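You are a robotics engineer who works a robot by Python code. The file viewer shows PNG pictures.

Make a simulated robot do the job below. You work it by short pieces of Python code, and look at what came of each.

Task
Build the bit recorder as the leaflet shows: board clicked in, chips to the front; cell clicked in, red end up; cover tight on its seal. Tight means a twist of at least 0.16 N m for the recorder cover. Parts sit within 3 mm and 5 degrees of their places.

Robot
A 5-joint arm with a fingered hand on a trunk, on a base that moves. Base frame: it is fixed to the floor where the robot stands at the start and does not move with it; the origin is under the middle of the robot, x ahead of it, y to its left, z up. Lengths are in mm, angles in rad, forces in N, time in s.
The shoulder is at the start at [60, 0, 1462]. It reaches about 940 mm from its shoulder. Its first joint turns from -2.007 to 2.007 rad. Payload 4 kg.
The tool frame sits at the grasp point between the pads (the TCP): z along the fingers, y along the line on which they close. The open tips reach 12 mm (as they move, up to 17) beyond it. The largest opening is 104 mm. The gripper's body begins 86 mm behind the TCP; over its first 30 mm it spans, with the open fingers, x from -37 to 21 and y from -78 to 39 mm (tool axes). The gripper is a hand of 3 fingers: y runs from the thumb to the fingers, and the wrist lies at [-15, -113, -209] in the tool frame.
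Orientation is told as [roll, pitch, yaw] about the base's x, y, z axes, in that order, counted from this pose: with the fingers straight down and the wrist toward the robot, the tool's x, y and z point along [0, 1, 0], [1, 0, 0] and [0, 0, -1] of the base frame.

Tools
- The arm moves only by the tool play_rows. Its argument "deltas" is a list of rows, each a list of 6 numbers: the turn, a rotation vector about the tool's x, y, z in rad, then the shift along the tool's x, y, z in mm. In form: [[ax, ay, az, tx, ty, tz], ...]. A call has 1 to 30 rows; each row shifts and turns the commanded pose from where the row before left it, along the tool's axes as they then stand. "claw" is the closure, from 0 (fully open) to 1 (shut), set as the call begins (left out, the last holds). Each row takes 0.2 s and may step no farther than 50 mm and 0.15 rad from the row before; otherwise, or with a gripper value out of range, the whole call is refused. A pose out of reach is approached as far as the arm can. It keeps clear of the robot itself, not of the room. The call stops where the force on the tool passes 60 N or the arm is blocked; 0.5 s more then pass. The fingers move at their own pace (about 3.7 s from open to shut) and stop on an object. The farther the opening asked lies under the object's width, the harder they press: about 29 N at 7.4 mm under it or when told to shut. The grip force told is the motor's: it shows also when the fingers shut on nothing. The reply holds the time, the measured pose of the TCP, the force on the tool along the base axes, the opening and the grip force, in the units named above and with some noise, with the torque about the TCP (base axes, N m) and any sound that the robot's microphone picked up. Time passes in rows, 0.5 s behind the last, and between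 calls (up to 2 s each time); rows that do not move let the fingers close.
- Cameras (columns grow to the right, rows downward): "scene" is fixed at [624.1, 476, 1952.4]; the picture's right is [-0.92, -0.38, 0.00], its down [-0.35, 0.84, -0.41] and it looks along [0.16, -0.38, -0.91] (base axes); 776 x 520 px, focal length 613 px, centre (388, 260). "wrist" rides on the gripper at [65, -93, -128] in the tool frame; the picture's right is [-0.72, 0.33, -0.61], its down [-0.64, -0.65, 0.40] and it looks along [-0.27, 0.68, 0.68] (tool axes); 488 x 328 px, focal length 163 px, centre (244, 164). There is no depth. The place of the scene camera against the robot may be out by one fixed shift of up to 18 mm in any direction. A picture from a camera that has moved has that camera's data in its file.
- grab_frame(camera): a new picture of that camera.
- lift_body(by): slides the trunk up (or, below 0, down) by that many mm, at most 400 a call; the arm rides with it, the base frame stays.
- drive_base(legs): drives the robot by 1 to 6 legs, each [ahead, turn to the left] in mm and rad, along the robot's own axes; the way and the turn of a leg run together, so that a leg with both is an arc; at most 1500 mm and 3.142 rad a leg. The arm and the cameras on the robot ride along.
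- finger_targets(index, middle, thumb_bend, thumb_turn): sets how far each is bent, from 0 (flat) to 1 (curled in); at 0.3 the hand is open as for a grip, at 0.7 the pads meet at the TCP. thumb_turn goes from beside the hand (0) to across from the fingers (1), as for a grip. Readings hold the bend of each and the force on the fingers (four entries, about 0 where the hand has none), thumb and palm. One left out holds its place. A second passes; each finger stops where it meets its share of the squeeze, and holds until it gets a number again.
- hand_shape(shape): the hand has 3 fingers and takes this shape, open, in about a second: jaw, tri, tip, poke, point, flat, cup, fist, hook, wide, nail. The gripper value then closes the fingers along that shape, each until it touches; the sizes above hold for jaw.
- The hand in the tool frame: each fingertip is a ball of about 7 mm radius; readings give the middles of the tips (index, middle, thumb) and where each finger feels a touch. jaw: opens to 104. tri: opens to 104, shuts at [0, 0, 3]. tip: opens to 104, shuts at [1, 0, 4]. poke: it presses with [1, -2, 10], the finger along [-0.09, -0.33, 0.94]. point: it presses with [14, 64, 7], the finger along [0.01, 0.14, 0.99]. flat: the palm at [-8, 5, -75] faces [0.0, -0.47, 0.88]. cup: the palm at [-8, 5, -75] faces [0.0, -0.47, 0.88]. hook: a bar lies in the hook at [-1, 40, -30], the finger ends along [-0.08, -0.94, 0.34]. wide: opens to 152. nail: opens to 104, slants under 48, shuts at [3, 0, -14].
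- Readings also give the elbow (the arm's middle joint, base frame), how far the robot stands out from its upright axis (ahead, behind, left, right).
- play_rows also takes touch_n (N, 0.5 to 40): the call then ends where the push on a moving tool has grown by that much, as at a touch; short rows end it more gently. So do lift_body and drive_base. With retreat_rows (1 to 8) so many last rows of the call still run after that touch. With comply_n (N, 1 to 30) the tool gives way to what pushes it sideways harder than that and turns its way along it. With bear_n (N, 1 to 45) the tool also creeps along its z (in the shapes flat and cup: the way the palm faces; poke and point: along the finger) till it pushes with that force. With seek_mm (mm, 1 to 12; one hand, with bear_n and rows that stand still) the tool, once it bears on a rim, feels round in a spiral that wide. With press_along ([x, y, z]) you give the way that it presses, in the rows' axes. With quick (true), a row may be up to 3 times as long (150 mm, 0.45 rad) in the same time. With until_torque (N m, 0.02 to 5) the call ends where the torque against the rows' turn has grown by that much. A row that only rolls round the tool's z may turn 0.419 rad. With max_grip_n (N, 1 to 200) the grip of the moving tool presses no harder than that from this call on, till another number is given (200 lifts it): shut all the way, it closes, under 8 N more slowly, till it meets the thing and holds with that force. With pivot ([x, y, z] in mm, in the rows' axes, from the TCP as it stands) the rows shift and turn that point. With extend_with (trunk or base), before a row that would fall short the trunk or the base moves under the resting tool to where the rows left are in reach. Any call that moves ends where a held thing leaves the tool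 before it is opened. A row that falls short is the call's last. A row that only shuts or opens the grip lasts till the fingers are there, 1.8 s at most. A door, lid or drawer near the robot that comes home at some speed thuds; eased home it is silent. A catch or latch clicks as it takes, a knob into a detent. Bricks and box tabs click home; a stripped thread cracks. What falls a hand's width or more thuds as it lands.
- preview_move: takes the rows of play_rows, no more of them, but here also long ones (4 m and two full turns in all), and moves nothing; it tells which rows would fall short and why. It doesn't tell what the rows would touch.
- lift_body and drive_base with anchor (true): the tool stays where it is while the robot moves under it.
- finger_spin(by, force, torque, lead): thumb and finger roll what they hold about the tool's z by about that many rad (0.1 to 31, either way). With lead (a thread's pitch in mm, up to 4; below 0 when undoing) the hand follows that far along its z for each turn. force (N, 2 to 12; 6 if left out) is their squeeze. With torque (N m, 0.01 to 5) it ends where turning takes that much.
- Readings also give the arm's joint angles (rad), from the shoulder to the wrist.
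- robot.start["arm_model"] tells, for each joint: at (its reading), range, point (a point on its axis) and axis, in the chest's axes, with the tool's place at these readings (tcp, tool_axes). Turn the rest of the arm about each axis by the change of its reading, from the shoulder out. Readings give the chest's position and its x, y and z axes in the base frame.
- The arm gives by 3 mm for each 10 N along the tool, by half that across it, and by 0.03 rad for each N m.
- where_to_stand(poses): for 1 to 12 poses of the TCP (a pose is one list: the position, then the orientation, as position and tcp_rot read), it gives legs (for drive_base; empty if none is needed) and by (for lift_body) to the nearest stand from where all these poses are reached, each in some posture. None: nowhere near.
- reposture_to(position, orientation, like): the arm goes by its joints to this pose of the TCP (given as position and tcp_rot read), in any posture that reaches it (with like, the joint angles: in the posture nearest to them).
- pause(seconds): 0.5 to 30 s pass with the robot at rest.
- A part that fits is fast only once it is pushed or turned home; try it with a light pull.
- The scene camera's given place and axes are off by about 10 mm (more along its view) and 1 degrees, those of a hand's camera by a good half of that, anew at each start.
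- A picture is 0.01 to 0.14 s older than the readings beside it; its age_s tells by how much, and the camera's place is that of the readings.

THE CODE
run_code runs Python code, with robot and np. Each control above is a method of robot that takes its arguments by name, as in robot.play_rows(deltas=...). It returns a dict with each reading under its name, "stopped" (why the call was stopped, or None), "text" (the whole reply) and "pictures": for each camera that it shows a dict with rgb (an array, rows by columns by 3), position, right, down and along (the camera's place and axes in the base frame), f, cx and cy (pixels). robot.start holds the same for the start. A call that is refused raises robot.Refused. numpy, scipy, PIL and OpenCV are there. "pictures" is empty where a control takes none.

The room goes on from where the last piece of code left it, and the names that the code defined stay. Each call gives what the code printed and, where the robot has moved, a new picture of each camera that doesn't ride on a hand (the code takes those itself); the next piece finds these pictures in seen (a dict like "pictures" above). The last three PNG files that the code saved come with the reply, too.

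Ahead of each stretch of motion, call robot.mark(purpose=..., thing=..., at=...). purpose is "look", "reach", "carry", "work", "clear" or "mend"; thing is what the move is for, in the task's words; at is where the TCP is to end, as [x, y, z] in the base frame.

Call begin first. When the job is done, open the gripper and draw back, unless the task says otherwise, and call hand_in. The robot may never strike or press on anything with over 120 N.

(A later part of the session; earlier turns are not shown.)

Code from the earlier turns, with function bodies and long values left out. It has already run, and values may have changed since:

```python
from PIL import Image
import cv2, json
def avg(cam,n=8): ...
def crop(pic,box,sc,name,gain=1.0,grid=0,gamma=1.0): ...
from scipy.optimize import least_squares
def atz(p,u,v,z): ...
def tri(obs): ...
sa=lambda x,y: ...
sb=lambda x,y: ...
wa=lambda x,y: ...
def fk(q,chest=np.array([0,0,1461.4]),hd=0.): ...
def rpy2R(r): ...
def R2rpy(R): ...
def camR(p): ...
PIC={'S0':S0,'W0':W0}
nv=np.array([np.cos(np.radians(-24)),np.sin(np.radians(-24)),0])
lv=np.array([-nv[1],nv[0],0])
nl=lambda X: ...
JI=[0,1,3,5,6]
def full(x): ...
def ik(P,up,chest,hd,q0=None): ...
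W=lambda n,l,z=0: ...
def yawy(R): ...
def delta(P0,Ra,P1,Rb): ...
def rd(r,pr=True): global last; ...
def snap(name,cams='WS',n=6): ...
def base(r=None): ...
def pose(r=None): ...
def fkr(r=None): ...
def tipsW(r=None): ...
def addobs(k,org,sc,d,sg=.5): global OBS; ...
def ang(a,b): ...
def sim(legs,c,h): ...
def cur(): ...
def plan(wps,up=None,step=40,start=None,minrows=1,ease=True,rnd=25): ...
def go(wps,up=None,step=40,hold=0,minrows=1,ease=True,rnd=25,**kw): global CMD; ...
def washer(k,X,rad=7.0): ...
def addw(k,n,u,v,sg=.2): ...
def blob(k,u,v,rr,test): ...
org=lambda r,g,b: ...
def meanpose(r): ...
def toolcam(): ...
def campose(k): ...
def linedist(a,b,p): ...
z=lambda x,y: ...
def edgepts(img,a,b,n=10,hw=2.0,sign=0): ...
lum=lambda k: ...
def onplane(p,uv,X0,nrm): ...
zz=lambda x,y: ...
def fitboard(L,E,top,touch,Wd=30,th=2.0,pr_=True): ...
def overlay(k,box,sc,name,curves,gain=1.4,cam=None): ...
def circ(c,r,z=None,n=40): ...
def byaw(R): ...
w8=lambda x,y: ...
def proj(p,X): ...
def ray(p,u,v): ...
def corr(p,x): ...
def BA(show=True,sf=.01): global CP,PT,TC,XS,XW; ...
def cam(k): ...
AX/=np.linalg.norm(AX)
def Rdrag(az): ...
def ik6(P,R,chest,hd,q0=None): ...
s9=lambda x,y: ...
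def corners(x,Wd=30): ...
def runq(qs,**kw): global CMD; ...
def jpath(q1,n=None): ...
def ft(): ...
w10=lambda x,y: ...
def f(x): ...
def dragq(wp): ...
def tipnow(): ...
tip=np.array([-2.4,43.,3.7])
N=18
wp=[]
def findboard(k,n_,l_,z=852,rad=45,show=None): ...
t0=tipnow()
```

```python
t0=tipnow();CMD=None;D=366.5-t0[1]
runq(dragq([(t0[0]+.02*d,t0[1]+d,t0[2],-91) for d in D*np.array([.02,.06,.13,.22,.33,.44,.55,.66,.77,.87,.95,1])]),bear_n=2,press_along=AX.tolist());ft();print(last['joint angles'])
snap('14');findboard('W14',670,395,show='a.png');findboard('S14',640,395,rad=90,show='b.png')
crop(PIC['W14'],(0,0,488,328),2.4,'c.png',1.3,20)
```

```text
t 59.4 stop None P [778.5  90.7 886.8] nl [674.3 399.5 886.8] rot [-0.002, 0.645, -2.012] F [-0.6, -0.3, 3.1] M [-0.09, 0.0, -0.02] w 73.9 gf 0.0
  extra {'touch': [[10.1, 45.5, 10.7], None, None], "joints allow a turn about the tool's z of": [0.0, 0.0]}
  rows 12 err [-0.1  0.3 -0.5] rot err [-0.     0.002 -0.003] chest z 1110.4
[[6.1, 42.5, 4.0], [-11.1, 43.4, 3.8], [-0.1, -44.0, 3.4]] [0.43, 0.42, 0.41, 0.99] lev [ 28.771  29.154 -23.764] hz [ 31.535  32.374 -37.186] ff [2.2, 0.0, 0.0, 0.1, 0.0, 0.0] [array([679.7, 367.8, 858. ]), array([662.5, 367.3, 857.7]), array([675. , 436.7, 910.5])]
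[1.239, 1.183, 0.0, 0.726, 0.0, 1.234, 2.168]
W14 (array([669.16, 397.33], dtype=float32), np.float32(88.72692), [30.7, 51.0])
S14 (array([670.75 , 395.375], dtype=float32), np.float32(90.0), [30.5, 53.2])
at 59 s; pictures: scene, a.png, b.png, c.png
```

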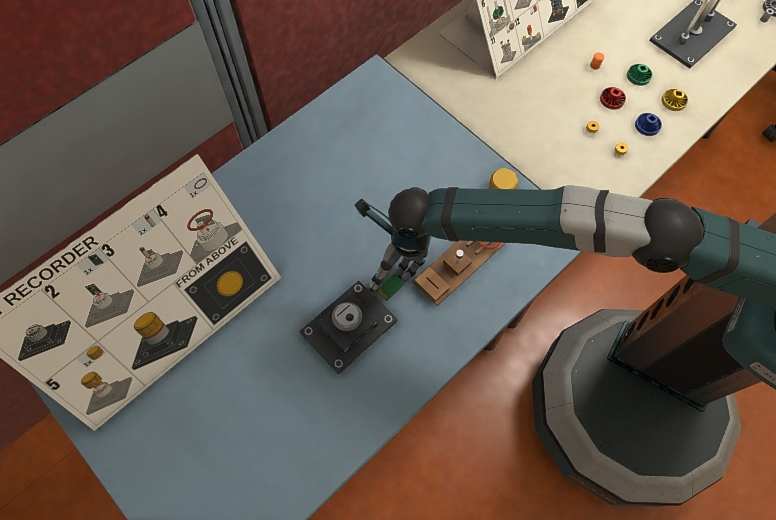

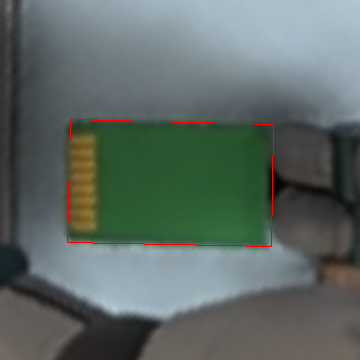

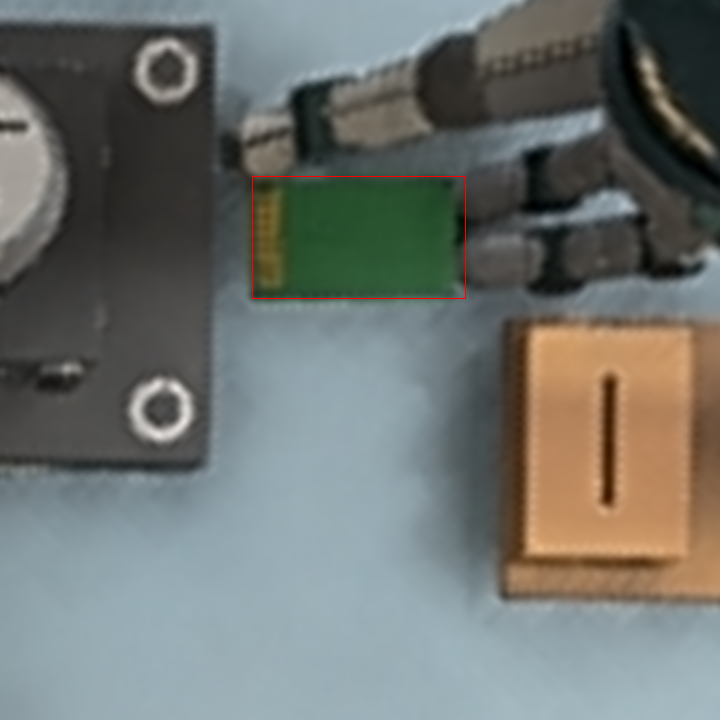

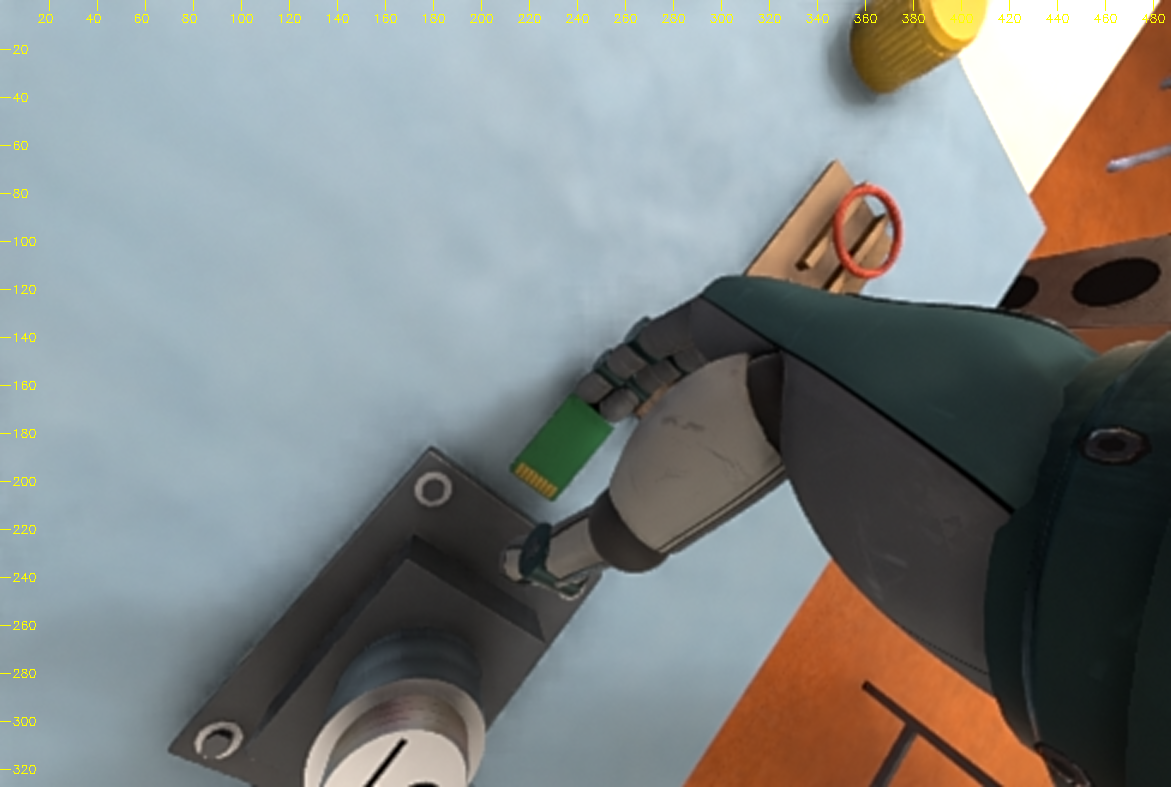

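```python
def dragq(wp):
    ch,h=base();x=np.array(last['joint angles'])[JI];qs=[];sh=ch+60*np.array([np.cos(h),np.sin(h),0])
    for w_ in wp:
        n_,l_,z_,az=w_[:4];tau=np.radians(w_[4] if len(w_)>4 else 0);X=W(n_,l_,z_);rad=(X-sh)*[1,1,0];rad/=np.linalg.norm(rad)
        def f(x):
            p,R=fk(full(x),ch,h);v=R[:,0];a=np.radians(az-24)
            return np.r_[p+R@tip-X,300*((R@AX)@rad-np.sin(tau)),300*(v[0]*np.cos(a)+v[1]*np.sin(a))]
        so=least_squares(f,x);x=so.x;assert so.cost<.1;qs.append(full(x))
    return qs
t0=tipnow();CMD=None;robot.mark(purpose='mend',thing='board',at=W(470,580,887).tolist())
N=13;wp=[]
for t in np.arange(1,N+1)/N:
    wp.append((t0[0]+(697-t0[0])*t+7*np.sin(np.pi*t),t0[1]+(395-t0[1])*t-16*np.sin(np.pi*t),t0[2]+(865-t0[2])*t+14*np.sin(np.pi*t),-91+90*t,6*t))
qs=dragq(wp);print(qs[-1]);runq(qs);ft()
runq(dragq([(697,395,z_,-1,6) for z_ in np.arange(863.5,854,-1.2)]),touch_n=3);ft()
t0=tipnow();CMD=None
runq(dragq([(t0[0]-d,395+.01*d,t0[2],-1,6*(1-d/60)) for d in(1,4,7,10,14,19,25,31,37,41)]),bear_n=2,press_along=AX.tolist());ft()
snap('15');findboard('W15',636,397,show='a.png');findboard('S15',636,397,rad=90,show='b.png')
```

```text
[1.249 1.316 0.    0.451 0.    1.27  0.587]
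t 62.4 stop None P [766.6  92.7 891.3] nl [662.6 396.5 891.3] rot [0.066, 0.559, -0.393] F [-0.4, 0.4, 0.2] M [0.04, 0.07, 0.04] w 74.5 gf 0.0
  extra {"joints allow a turn about the tool's z of": [0.0, 0.0]}
  rows 13 err [-0.5 -0.1  0.1] rot err [-0.001  0.002  0.008] chest z 1110.4
[[6.5, 43.9, 4.6], [-11.1, 43.4, 3.8], [-0.1, -44.0, 3.4]] [0.42, 0.42, 0.41, 0.99] lev [ 30.093  29.154 -23.764] hz [ 32.292  32.374 -37.186] ff [0.1, 0.1, 0.0, 0.0, 0.1, 0.1] [array([697.4, 404.2, 864.5]), array([697.3, 386.6, 864.4]), array([623.5, 395.6, 911.8])]
t 64.6 stop stopped in row 8: the force on the tool changed by as much as was asked; the commanded pose now lies on the row's line, as far along as the tool got P [767.7  93.  884.2] nl [663.5 397.2 884.2] rot [0.068, 0.559, -0.398] F [-0.5, -0.7, 1.1] M [-0.02, -0.03, -0.02] w 74.4 gf 0.0
  extra {'touch': [[1.4, 46.6, 10.6], None, None], "joints allow a turn about the tool's z of": [0.0, 0.0], 'stopped in row 8': "the force on the tool changed by as much as was asked; the commanded pose now lies on the row's line, as far along as the tool got"}
  rows 8 err [ 0.7 -0.   3. ] rot err [-0.     0.001  0.003] chest z 1110.3
[[5.9, 42.7, 3.8], [-11.1, 43.4, 3.8], [-0.1, -44.0, 3.4]] [0.42, 0.42, 0.41, 0.99] lev [ 28.732  29.154 -23.764] hz [ 31.815  32.374 -37.186] ff [0.9, 0.0, 0.0, 0.0, 0.0, 0.0] [array([697.8, 404.1, 858.7]), array([698.1, 387.1, 857.3]), array([624.4, 396.5, 904.7])]
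t 67.1 stop None P [733.3 110.3 885.5] nl [625.  399.  885.5] rot [0.028, 0.613, -0.421] F [1.4, 0.2, 3.0] M [-0.07, -0.16, -0.01] w 74.5 gf 0.1
  extra {'touch': [[6.7, 46.6, 11.4], None, None], "joints allow a turn about the tool's z of": [0.0, 0.0]}
  rows 10 err [ 0.3  0.6 -0.5] rot err [ 0.001 -0.007 -0.001] chest z 1110.4
[[6.1, 44.1, 4.4], [-11.1, 43.4, 3.8], [-0.1, -44.0, 3.4]] [0.42, 0.42, 0.41, 0.99] lev [ 30.053  29.154 -23.764] hz [ 32.572  32.374 -37.186] ff [3.1, 0.0, 0.0, 0.0, 0.1, 0.0] [array([658.7, 405.2, 856.7]), array([658.2, 388. , 857.2]), array([587.1, 399.1, 908. ])]
W15 (array([636.483, 399.638], dtype=float32), np.float32(84.55971), [32.4, 51.9])
S15 (array([639.527, 401.16 ], dtype=float32), np.float32(85.30129), [33.0, 48.3])
at 67 s; pictures: scene, a.png, b.png
```

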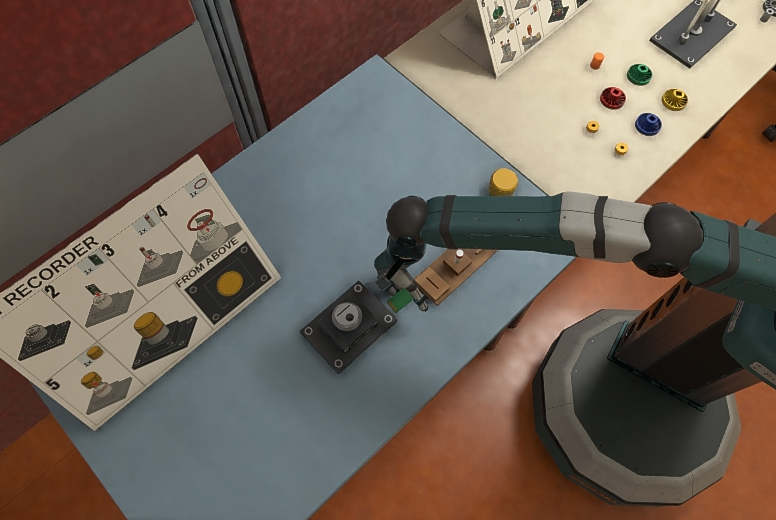

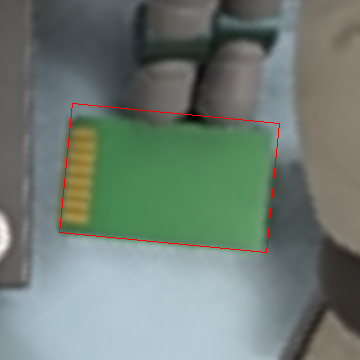

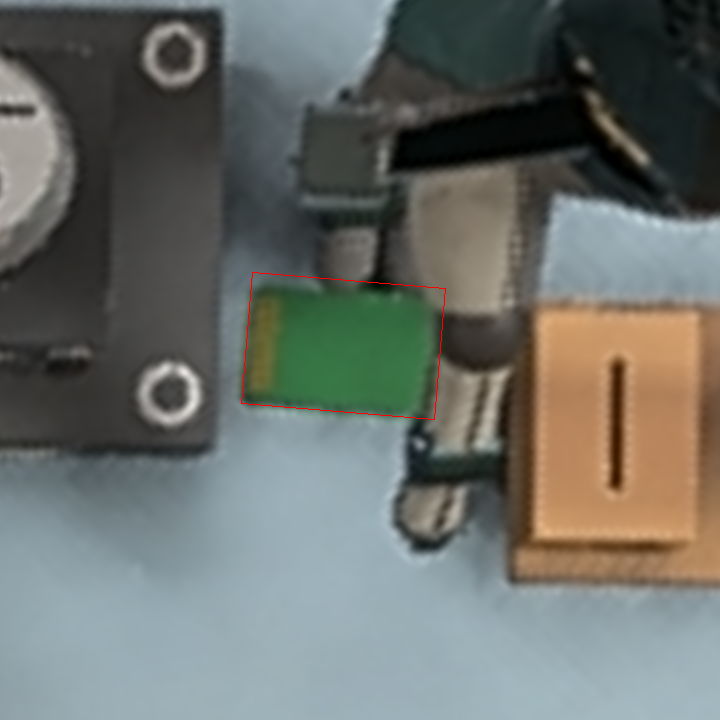

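```python
def pusher(c,yaw,z_):
    a=np.radians(yaw);zb=np.array([np.cos(a),np.sin(a)]);hd=np.array([-zb[1],zb[0]]);p=np.array(c)-22.3*hd-2*zb;return (p[0],p[1],z_,yaw-86)
def arcpt(th): return (628-140*np.sin(np.radians(th)),540-140*np.cos(np.radians(th)))
t0=tipnow();CMD=None
wp=[pusher((634,400.2),85,t0[2])+(1.5,),pusher((630,400),85,t0[2])+(1,)]+[pusher(arcpt(th),min(85,90-th),t0[2]) for th in(1.5,4,7,10,13,16,19,22,25,28,31,33.5,35)]
print(t0,wp[0],arcpt(35))
runq(dragq(wp),bear_n=2,press_along=AX.tolist());ft()
snap('16');findboard('W16',*arcpt(35),show='a.png');findboard('S16',*arcpt(35),rad=90,show='b.png')
```

```text
[657.2 396.1 857.7] (np.float64(656.0408302819507), np.float64(396.2640375405437), np.float64(857.7), -1, 1.5) (np.float64(547.6992989108536), np.float64(425.3187137995411))
t 70.7 stop None P [666.2 173.5 887. ] nl [538.  429.5 887. ] rot [-0.003, 0.646, -0.959] F [-0.3, -0.4, 1.1] M [-0.03, -0.01, 0.01] w 74.3 gf 0.0
  extra {'touch': [[10.3, 45.7, 10.9], None, None], "joints allow a turn about the tool's z of": [0.0, 0.0]}
  rows 15 err [-1.  -0.3  0.6] rot err [-0.001  0.001  0.002] chest z 1110.3
[[5.3, 43.1, 4.2], [-11.1, 43.4, 3.8], [-0.1, -44.0, 3.4]] [0.42, 0.42, 0.41, 0.99] lev [ 29.292  29.154 -23.764] hz [ 31.894  32.374 -37.186] ff [0.6, 0.1, 0.1, 0.0, 0.1, 0.0] [array([568.1, 417.6, 857.7]), array([560.1, 403.3, 857.9]), array([506.1, 448.5, 910.8])]
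W16 (array([551.732, 428.594]), np.float64(57.66981175109849), [32.1, 50.5])
S16 (array([556.527, 433.124]), np.float64(58.17254977447776), [31.7, 35.1])
at 71 s; pictures: scene, a.png, b.png
```

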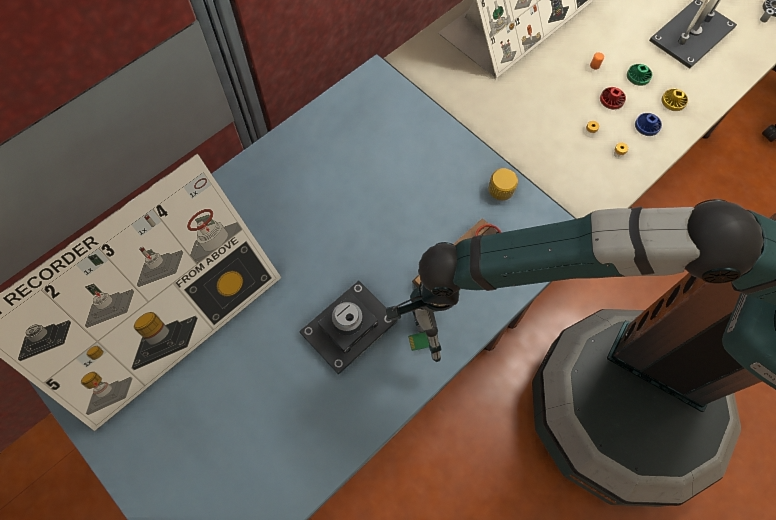

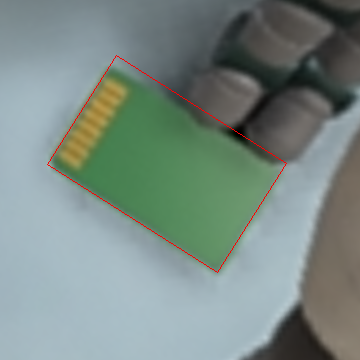

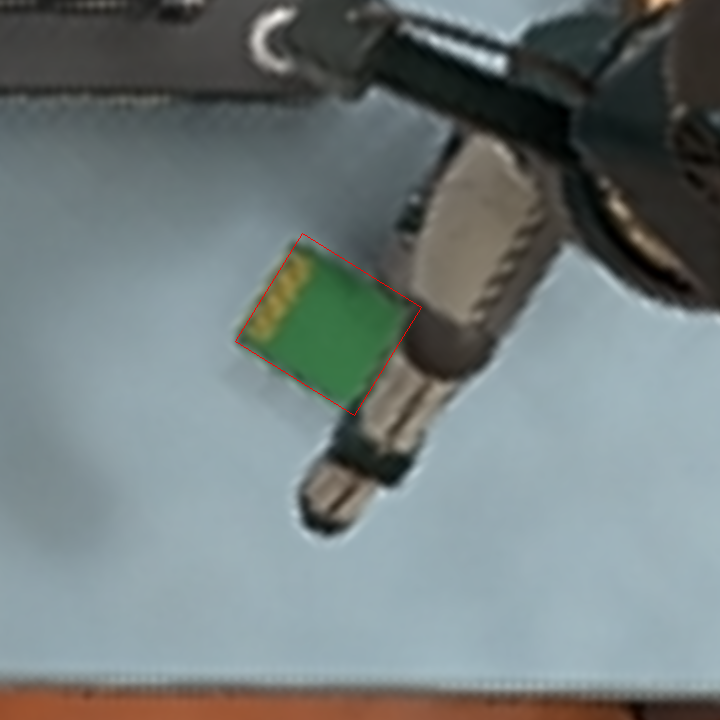

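```python
def pusher(c,yaw,z_,off):
    a=np.radians(yaw);zb=np.array([np.cos(a),np.sin(a)]);hd=np.array([-zb[1],zb[0]]);p=np.array(c)-21*hd+off*zb;return (p[0],p[1],z_,yaw-89)
def arcpt(th): r_=np.radians;return np.array([551-120*(np.sin(r_(th))-np.sin(r_(32))),429+120*(np.cos(r_(32))-np.cos(r_(th)))])
t0=tipnow();CMD=None
wp=[pusher(arcpt(th),90-th,t0[2],np.interp(th,[32,50,71],[-8.5,-4,-2.5])) for th in(33,35,38,41,44,47,50,53,56,59,62,65,68,71)]
hd=np.array([np.cos(np.radians(109)),np.sin(np.radians(109))])
wp+=[pusher(arcpt(71)+d*hd,19,t0[2],-2.5+d/15) for d in(6,13,20,26,30)]
print(t0,wp[0],arcpt(71)+30*hd)
runq(dragq(wp),bear_n=2,press_along=AX.tolist());ft()
snap('17');findboard('W17',490,520,rad=70,show='a.png');findboard('S17',490,520,rad=70,show='b.png')
```

```text
[563.8 410.6 858.3] (np.float64(562.3524373941613), np.float64(411.76885146445494), np.float64(858.3), -32) [491.361 520.063]
t 74.8 stop None P [663.1 283.6 887.2] nl [490.4 528.8 887.2] rot [-0.003, 0.644, -1.646] F [0.0, -1.1, 2.3] M [-0.1, -0.01, -0.02] w 75.0 gf 0.1
  extra {'touch': [[9.7, 46.8, 10.4], None, None], "joints allow a turn about the tool's z of": [0.0, 0.0]}
  rows 19 err [ 0.7 -2.3 -0.4] rot err [-0.002  0.003 -0.003] chest z 1110.4
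[[5.3, 43.1, 4.2], [-11.1, 43.4, 3.8], [-0.1, -44.0, 3.4]] [0.42, 0.42, 0.41, 0.99] lev [ 29.292  29.154 -23.764] hz [ 31.894  32.374 -37.186] ff [2.6, 0.0, 0.0, 0.0, 0.0, 0.1] [array([506.2, 500.5, 858. ]), array([490.9, 494.5, 858.1]), array([477.8, 563.8, 910.9])]
W17 (array([522.787, 514.598], dtype=float32), np.float32(140.2901), [31.6, 48.8])
S17 (array([527.737, 517.56 ], dtype=float32), np.float32(138.99094), [19.0, 47.0])
at 75 s; pictures: scene, a.png, b.png
```

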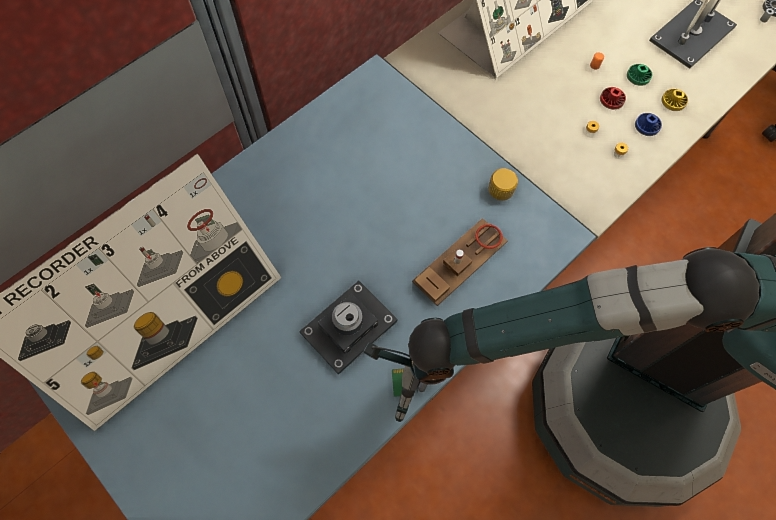

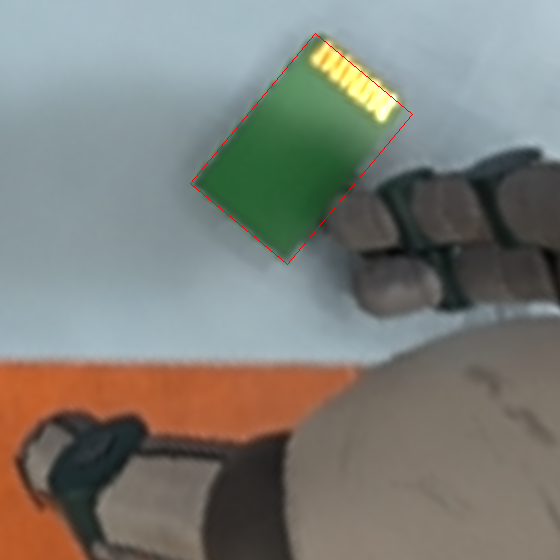

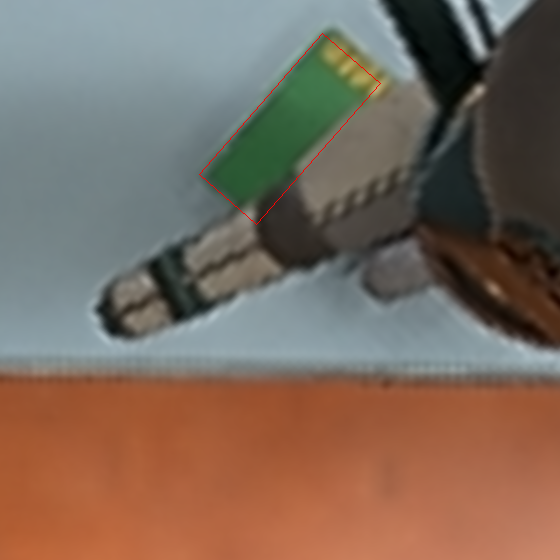

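```python
def simpush(c,yaw,path,rho,mu,rf=6.,ds=.25):
    c=np.array(c,float);a=np.radians(yaw);path=np.array(path,float)[:,[0,1,3]];out=[]
    def fing(p):
        z=np.radians(p[2]);x=np.array([-np.sin(z),np.cos(z)]);return [p[:2]+8.6*x,p[:2]-8.6*x]
    prev=fing(path[0])
    for p0,p1 in zip(path[:-1],path[1:]):
        n=max(1,int((np.linalg.norm(p1[:2]-p0[:2])+.15*abs(p1[2]-p0[2]))/ds))
        for t in np.arange(1,n+1)/n:
            F=fing(p0+(p1-p0)*t);Rp=np.array([[np.cos(a),-np.sin(a)],[np.sin(a),np.cos(a)]]);q0=[Rp.T@(f_-c) for f_ in prev]
            for it in range(4):
                for f_,qp in zip(F,q0):
                    R=np.array([[np.cos(a),-np.sin(a)],[np.sin(a),np.cos(a)]]);q=R.T@(f_-c);cp=np.clip(q,[-25,-15],[25,15]);d=cp-q;dist=np.hypot(*d)
                    if dist>=rf or dist<1e-6: continue
                    nn=d/dist;tt=np.array([-nn[1],nn[0]]);j=np.array([-cp[1],cp[0]]);A=np.eye(2)+np.outer(j,j)/rho**2
                    f=np.linalg.solve(A,nn*(rf-dist)+tt*((q-qp)@tt))
                    if abs(f@tt)>mu*(f@nn): u=nn+mu*np.sign(f@tt)*tt;f=u*(rf-dist)/(nn@A@u)
                    c=c+R@f;a+=j@f/rho**2
            prev=F
        out.append([*c,np.degrees(a)])
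    return np.array(out)
path17=[(564.1,410.5,0,-31)]+wp
def pusher0(c,yaw):
    a=np.radians(yaw);zb=np.array([np.cos(a),np.sin(a)]);hd=np.array([-zb[1],zb[0]]);p=np.array(c)-22.3*hd-2*zb;return (p[0],p[1],0,yaw-86)
path16=[(657.5,396.3,0,-1)]+[pusher0((628-140*np.sin(np.radians(th)),540-140*np.cos(np.radians(th))),min(85,90-th)) for th in(1.5,4,7,10,13,16,19,22,25,28,31,33.5,35)]
print('seen 16: 551 429 58   17: 523 514.5 -40')
for rho in(15,20,25,29):
    for mu in(0,.15,.4,1): print(rho,mu,simpush((636.3,400),85,path16,rho,mu)[-1].round(1),simpush((551,429),58,path17,rho,mu)[-1].round(1))
```

```text
seen 16: 551 429 58   17: 523 514.5 -40
15 0 [545.9 420.3  59.4] [488.8 519.2  20.3]
15 0.15 [543.6 416.4  59.7] [485.6 518.   20.6]
15 0.4 [544.5 417.9  59.6] [490.2 519.7  20.3]
15 1 [544.8 418.4  59.6] [493.2 520.8  20.2]
20 0 [545.9 420.3  59.5] [488.7 519.2  20.4]
20 0.15 [545.  418.8  59.6] [488.9 519.3  20.4]
20 0.4 [545.4 419.4  59.6] [493.7 521.   20.2]
20 1 [545.4 419.5  59.6] [493.8 521.   20.2]
25 0 [545.9 420.3  59.6] [488.6 519.1  20.4]
25 0.15 [545.7 419.9  59.7] [491.1 520.   20.4]
25 0.4 [545.8 420.2  59.7] [494.3 521.2  20.2]
25 1 [545.8 420.2  59.7] [494.3 521.2  20.2]
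29 0 [545.9 420.3  59.7] [488.5 519.1  20.5]
29 0.15 [545.9 420.4  59.7] [492.4 520.5  20.3]
29 0.4 [546.  420.5  59.7] [494.5 521.3  20.2]
29 1 [546.1 420.6  59.7] [494.5 521.3  20.2]
at 75 s; pictures: none, as the robot has not moved
```

```python
def lead(path,d): p=np.array([w[:4] for w in path],float);p[:,3]-=d;return p
print('seen 16: 551 429 58   17: 523 514.5 -40')
for rho in(12,17,22,29):
    for mu in(0,.15):
        for d in(4,7): print(rho,mu,d,simpush((636.3,400),85,lead(path16,d),rho,mu,ds=.5)[-1].round(1),simpush((551,429),58,lead(path17,d),rho,mu,ds=.5)[-1].round(1))
crop(PIC['W17'],(205,130,285,200),13,'a.png',1.2,10)
crop(PIC['W15'],(205,130,285,200),13,'b.png',1.2,10)
```

```text
seen 16: 551 429 58   17: 523 514.5 -40
12 0 4 [549.2 425.4  55.4] [496.2 521.5  16.2]
12 0 7 [552.5 429.3  52.2] [502.8 522.7  10.3]
12 0.15 4 [542.2 415.1  57.5] [484.1 518.   17.4]
12 0.15 7 [543.7 418.   52.8] [487.1 519.2  13.5]
17 0 4 [549.1 425.3  55.6] [496.  521.5  16.3]
17 0 7 [552.3 429.2  52.3] [502.2 522.6  12. ]
17 0.15 4 [543.8 417.5  56.4] [487.9 519.2  16.9]
17 0.15 7 [544.  418.5  53.2] [490.1 519.9  13.7]
22 0 4 [549.  425.1  55.8] [495.7 521.4  16.4]
22 0 7 [552.2 429.   52.5] [501.7 522.5  12.8]
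22 0.15 4 [545.1 419.5  56.3] [491.2 520.1  16.8]
22 0.15 7 [545.4 420.2  53.3] [493.1 520.6  13.6]
29 0 4 [548.7 424.9  56.1] [495.2 521.3  16.4]
29 0 7 [551.9 428.8  52.8] [501.  522.4  13. ]
29 0.15 4 [545.9 420.8  56.5] [494.  520.9  16.6]
29 0.15 7 [546.3 421.5  53.4] [495.6 521.2  13.4]
at 75 s; pictures: a.png, b.png
```

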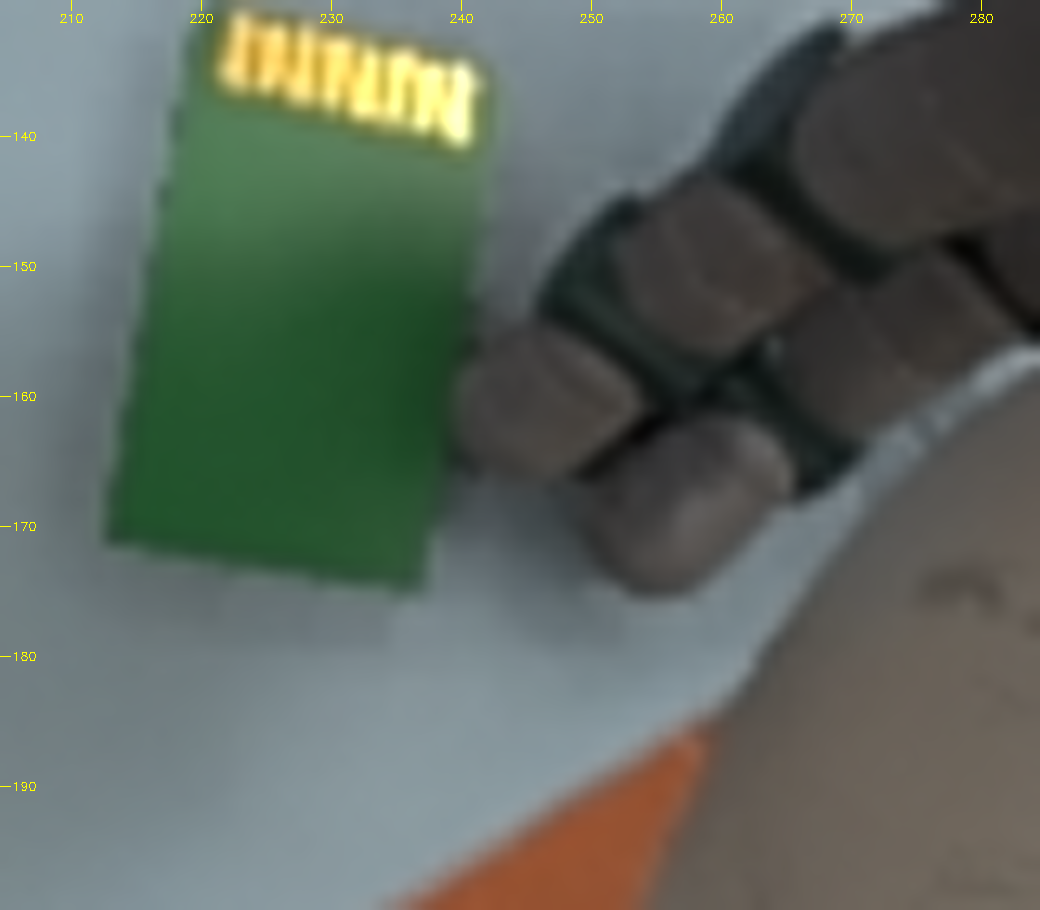

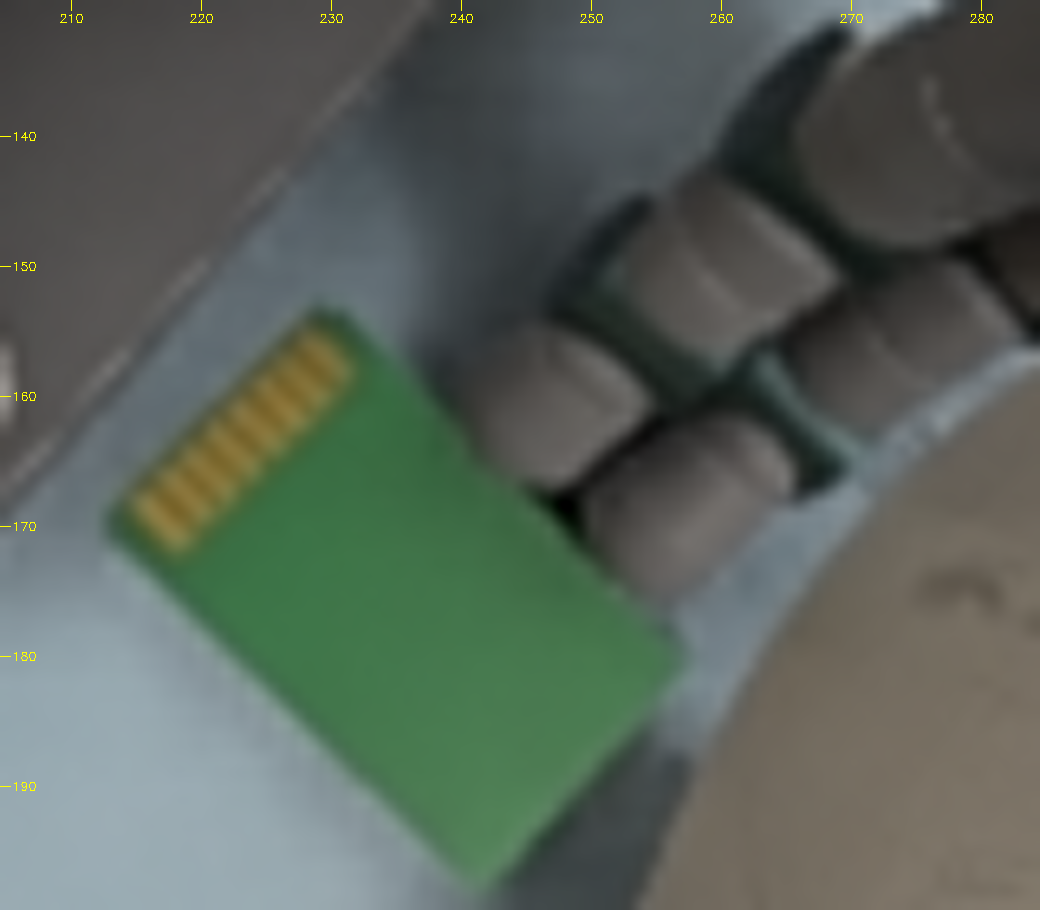

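```python
def uvv(yaw): a=np.radians(yaw);zb=np.array([np.cos(a),np.sin(a)]);return zb,np.array([-zb[1],zb[0]])
AZ=-66;xl=uvv(AZ+90)[0]
def turnplan(c,yaw,dist,z_,rho=25,d0=18):
    c=np.array(c,float);wp=[]
    for i in range(int(dist/2)):
        d=np.interp(yaw,[-10,20],[d0,11]);zb,hd=uvv(yaw);c=c+2*hd;yaw=min(21,yaw+np.degrees(2*d/rho**2));zb,hd=uvv(yaw)
        p=c+d*zb-21.3*hd-8.6*xl;wp.append((p[0],p[1],z_,AZ))
    print('expect',c,yaw);return wp
t0=tipnow();CMD=None;c=np.array([523,514.5]);zb,hd=uvv(-40)
wp=[(*(c+d*zb-b*hd-8.6*xl),t0[2],AZ) for d,b in((-2,24),(4,26),(11,26),(16,24.5),(18,22))]+turnplan(c,-40,14,t0[2])
runq(dragq(wp),bear_n=2,press_along=AX.tolist());ft()
snap('18');fb=findboard('W18',520,530,rad=70,show='a.png')
```

```text
expect [529.975 526.532] -16.898341700325208
t 77.7 stop None P [691.6 271.4 887.6] nl [521.4 529.2 887.6] rot [-0.006, 0.645, -1.576] F [-0.3, -1.3, 3.3] M [-0.14, -0.03, 0.01] w 76.1 gf 0.1
  extra {'touch': [[8.9, 47.4, 11.5], None, None], "joints allow a turn about the tool's z of": [0.0, 0.0]}
  rows 12 err [-1.   1.   0.7] rot err [-0.001  0.004 -0.001] chest z 1110.4
[[6.0, 43.9, 5.2], [-11.1, 43.4, 3.8], [-0.1, -44.0, 3.4]] [0.41, 0.42, 0.41, 0.99] lev [ 30.572  29.154 -23.764] hz [ 31.931  32.374 -37.186] ff [3.2, 0.0, 0.0, 0.1, 0.0, 0.0] [array([539.7, 502.4, 857. ]), array([524.3, 495.1, 858.5]), array([506.4, 563.3, 911.3])]
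W18 (array([530.555, 522.428], dtype=float32), np.float32(168.15794), [32.3, 50.8])
at 78 s; pictures: scene, a.png
```

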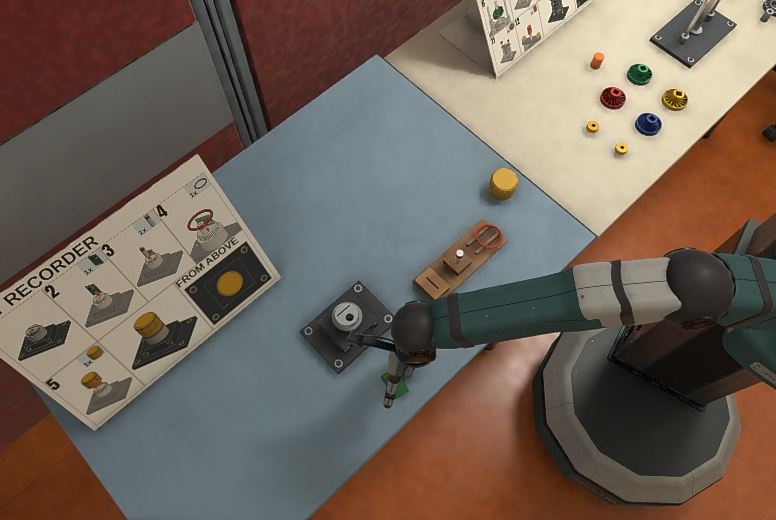

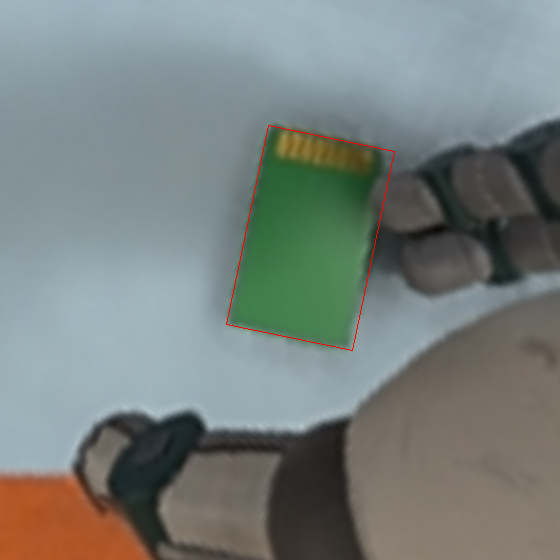

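```python
def turnplan(c,yaw,dist,z_,rho=19.5):
    c=np.array(c,float);wp=[]
    for i in range(int(dist/3)):
        d=np.interp(yaw,[-10,20],[14.5,11]);zb,hd=uvv(yaw);c=c+3*hd;yaw=min(20,yaw+np.degrees(3*d/rho**2));zb,hd=uvv(yaw)
        p=c+d*zb-19*hd-8.6*xl;wp.append((p[0],p[1],z_,AZ))
    print('expect',c,yaw);return wp
t0=tipnow();CMD=None
runq(dragq(turnplan((530.8,523.3),-12,36,t0[2])),bear_n=2,press_along=AX.tolist());ft()
snap('19');fb=findboard('W19',515,560,rad=70,show='a.png')
```

```text
expect [523.577 557.897] 20
t 80.4 stop None P [709.7 309.7 887. ] nl [522.4 571.6 887. ] rot [0.006, 0.648, -1.57] F [0.3, -1.1, 1.0] M [-0.07, 0.01, -0.03] w 73.7 gf 0.1
  extra {'touch': [[10.8, 46.4, 11.6], None, None], "joints allow a turn about the tool's z of": [0.0, 0.0]}
  rows 12 err [ 0.8  0.2 -0.5] rot err [ 0.002 -0.005 -0.002] chest z 1110.4
[[7.0, 43.3, 4.3], [-11.1, 43.4, 3.8], [-0.1, -44.0, 3.4]] [0.42, 0.42, 0.41, 0.99] lev [ 29.492  29.154 -23.764] hz [ 31.993  32.374 -37.186] ff [1.8, 0.1, 0.1, 0.0, 0.1, 0.0] [array([541.8, 545.3, 857.5]), array([525.4, 537.6, 857.7]), array([507.2, 605.5, 910.8])]
W19 (array([523.852, 557.249], dtype=float32), np.float32(21.644424), [32.0, 52.0])
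at 80 s; pictures: scene, a.png
```

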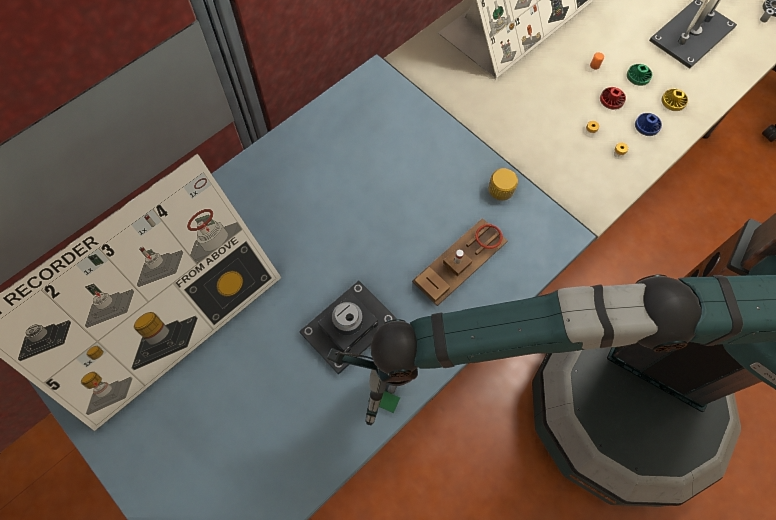

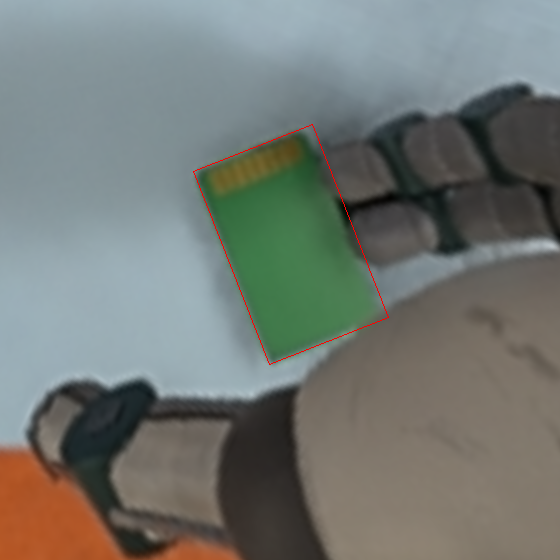

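```python
t0=tipnow();CMD=None;zb,hd=uvv(21.6)
runq(dragq([(*(t0[:2]+d*hd-.1*d*zb),t0[2],AZ) for d in(2,5,9,12)]),bear_n=2,press_along=AX.tolist())
snap('20','W');fb=findboard('W20',515,565,rad=70);c=fb[0]+.7*hd;yaw=float(fb[1]);zb,hd=uvv(yaw)
t0=tipnow();CMD=None;e=c+36*zb;N=13;wp=[]
for t in np.arange(1,N+1)/N:
    p=t0[:2]+(e-t0[:2])*t+(6*zb-13*hd)*np.sin(np.pi*t);wp.append((*p,t0[2]+(864-t0[2])*t+12*np.sin(np.pi*t),AZ+(21-AZ)*t,11*t))
qs=dragq(wp);print(qs[-1],min(q[3] for q in qs));runq(qs)
runq(dragq([(*e,z_,21,11) for z_ in np.arange(862.5,853,-1.2)]),touch_n=3);ft()
t0=tipnow();CMD=None;zb=uvv(19)[0]
runq(dragq([(*(e-d*zb),t0[2],21,11-d*.17) for d in(1,3,6,9,12,16,20,24,27,29)]),bear_n=2,press_along=AX.tolist());ft()
snap('21');fb=findboard('W21',495,560,rad=60,show='a.png');findboard('S21',495,560,rad=60,show='b.png')
```

```text
t 81.7 stop None P [708.3 321.3 886.9] nl [516.4 581.6 886.9] rot [0.0, 0.645, -1.568] F [0.1, -0.6, 2.1] M [-0.1, 0.02, 0.02] w 74.2 gf 0.1
  extra {'touch': [[10.2, 47.6, 10.7], None, None], "joints allow a turn about the tool's z of": [0.0, 0.0]}
  rows 4 err [-1.1 -0.3 -0.6] rot err [-0.001  0.001  0.004] chest z 1110.4
W20 (array([516.481, 567.679], dtype=float32), np.float32(23.12082), [32.1, 52.2])
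[0.923 1.29  0.    0.515 0.    1.144 0.534] 0.4869080375018899
t 85.0 stop None P [702.7 311.8 888.3] nl [515.1 570.7 888.3] rot [0.11, 0.479, -0.004] F [-0.8, 0.3, 1.0] M [0.01, 0.02, -0.01] w 73.7 gf 0.2
  extra {"joints allow a turn about the tool's z of": [0.0, 0.0]}
  rows 13 err [-0.4  0.5  0.3] rot err [ 0.     0.001 -0.002] chest z 1110.4
t 87.2 stop stopped in row 8: the force on the tool changed by as much as was asked; the commanded pose now lies on the row's line, as far along as the tool got P [703.7 310.7 882.4] nl [516.5 570.1 882.4] rot [0.11, 0.477, -0.004] F [1.1, 0.5, 3.4] M [0.0, -0.05, -0.02] w 75.2 gf 0.0
  extra {'touch': [None, [-15.1, 41.8, 11.4], None], "joints allow a turn about the tool's z of": [0.0, 0.0], 'stopped in row 8': "the force on the tool changed by as much as was asked; the commanded pose now lies on the row's line, as far along as the tool got"}
  rows 8 err [1.3 0.3 4.1] rot err [ 0.    -0.    -0.003] chest z 1110.4
[[6.4, 43.2, 4.2], [-11.2, 42.4, 3.7], [0.1, -43.6, 2.8]] [0.42, 0.43, 0.41, 0.99] lev [ 29.352  28.472 -24.003] hz [ 31.974  31.636 -36.506] ff [0.1, 2.6, 0.0, 0.0, 0.0, 0.0] [array([547.4, 591.1, 859.5]), array([553.2, 574.5, 858.6]), array([479.7, 554.3, 900. ])]
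t 89.6 stop None P [675.8 315.4 883.4] nl [489.1 563.  883.4] rot [0.064, 0.551, -0.015] F [0.5, -1.4, 2.9] M [-0.04, -0.09, 0.02] w 73.5 gf 0.1
  extra {'touch': [None, [-15.2, 43.1, 11.7], None], "joints allow a turn about the tool's z of": [0.0, 0.0]}
  rows 10 err [-0.5  0.8 -0.9] rot err [ 0.    -0.003  0.003] chest z 1110.3
[[6.4, 43.2, 4.2], [-10.7, 43.4, 3.6], [0.1, -43.6, 2.8]] [0.43, 0.42, 0.41, 0.99] lev [ 29.352  28.994 -24.003] hz [ 31.974  32.494 -36.506] ff [0.1, 2.0, 0.0, 0.1, 0.0, 0.0] [array([518.5, 582.8, 857.6]), array([525.1, 567. , 857. ]), array([453.5, 548.1, 903.9])]
W21 (array([494.169, 563.725], dtype=float32), np.float32(12.633423), [31.2, 48.2])
S21 (array([481.416, 562.705], dtype=float32), np.float32(103.495735), [21.8, 27.6])
at 90 s; pictures: scene, a.png, b.png
```

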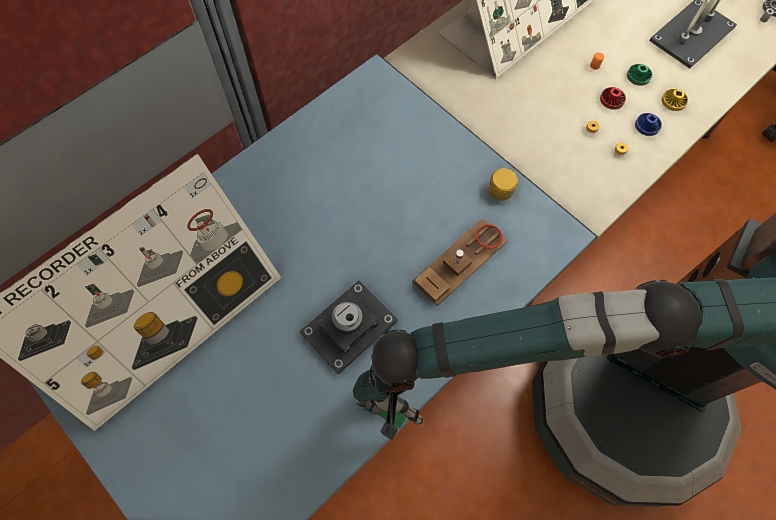

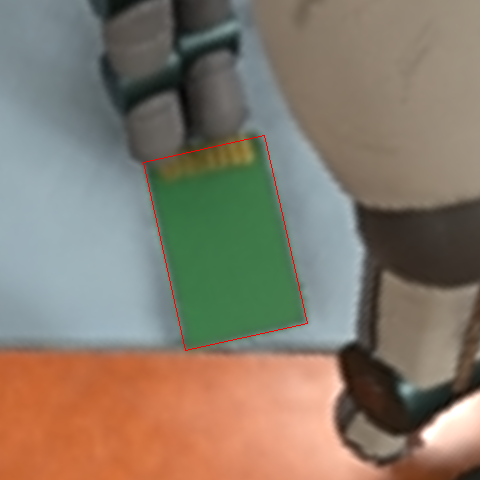

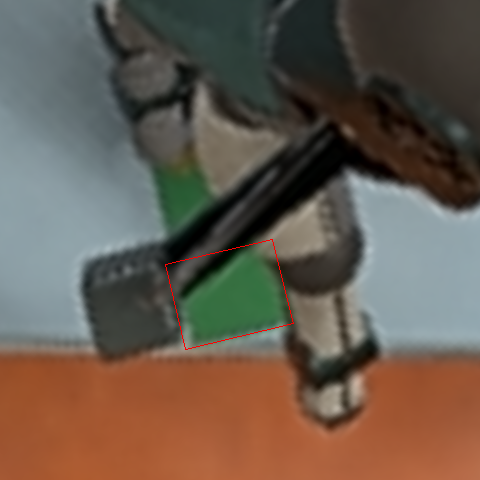

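```python
t0=tipnow();CMD=None;zb,hd=uvv(15)
runq(dragq([(*(t0[:2]-d*zb-2.0*min(1,d/10)*hd),t0[2],21+5*min(1,d/14),6-d*.05) for d in(1,2.5,4.5,7,9.5,12,14.5,16.5,18,19,20)]),bear_n=2,press_along=AX.tolist());ft()
snap('22');fb=findboard('W22',475,558,rad=45,show='a.png');findboard('S22',475,558,rad=45,show='b.png')
crop(PIC['W22'],(195,150,275,230),12,'c.png',1.2,10)
```

```text
t 92.3 stop None P [656.1 313.4 883.6] nl [471.9 553.2 883.6] rot [0.051, 0.564, 0.063] F [1.1, -0.9, 3.1] M [-0.01, -0.14, -0.04] w 75.1 gf 0.1
  extra {'touch': [[3.4, 45.9, 10.8], None, None], "joints allow a turn about the tool's z of": [0.0, 0.0]}
  rows 11 err [ 0.5 -0.4 -0.2] rot err [ 0.003 -0.004 -0.   ] chest z 1110.4
[[6.4, 43.2, 4.2], [-10.7, 43.4, 3.6], [0.1, -43.6, 2.8]] [0.42, 0.42, 0.41, 0.99] lev [ 29.352  28.994 -24.003] hz [ 31.974  32.494 -36.506] ff [3.2, 0.1, 0.0, 0.0, 0.0, 0.1] [array([499.4, 575. , 857.2]), array([507.3, 559.8, 856.9]), array([437.8, 535.6, 904.5])]
W22 (array([475.594, 556.997], dtype=float32), np.float32(13.348724), [31.8, 47.4])
S22 (array([462.713, 552.578], dtype=float32), np.float32(102.994675), [17.4, 28.1])
at 92 s; pictures: scene, a.png, b.png, c.png
```

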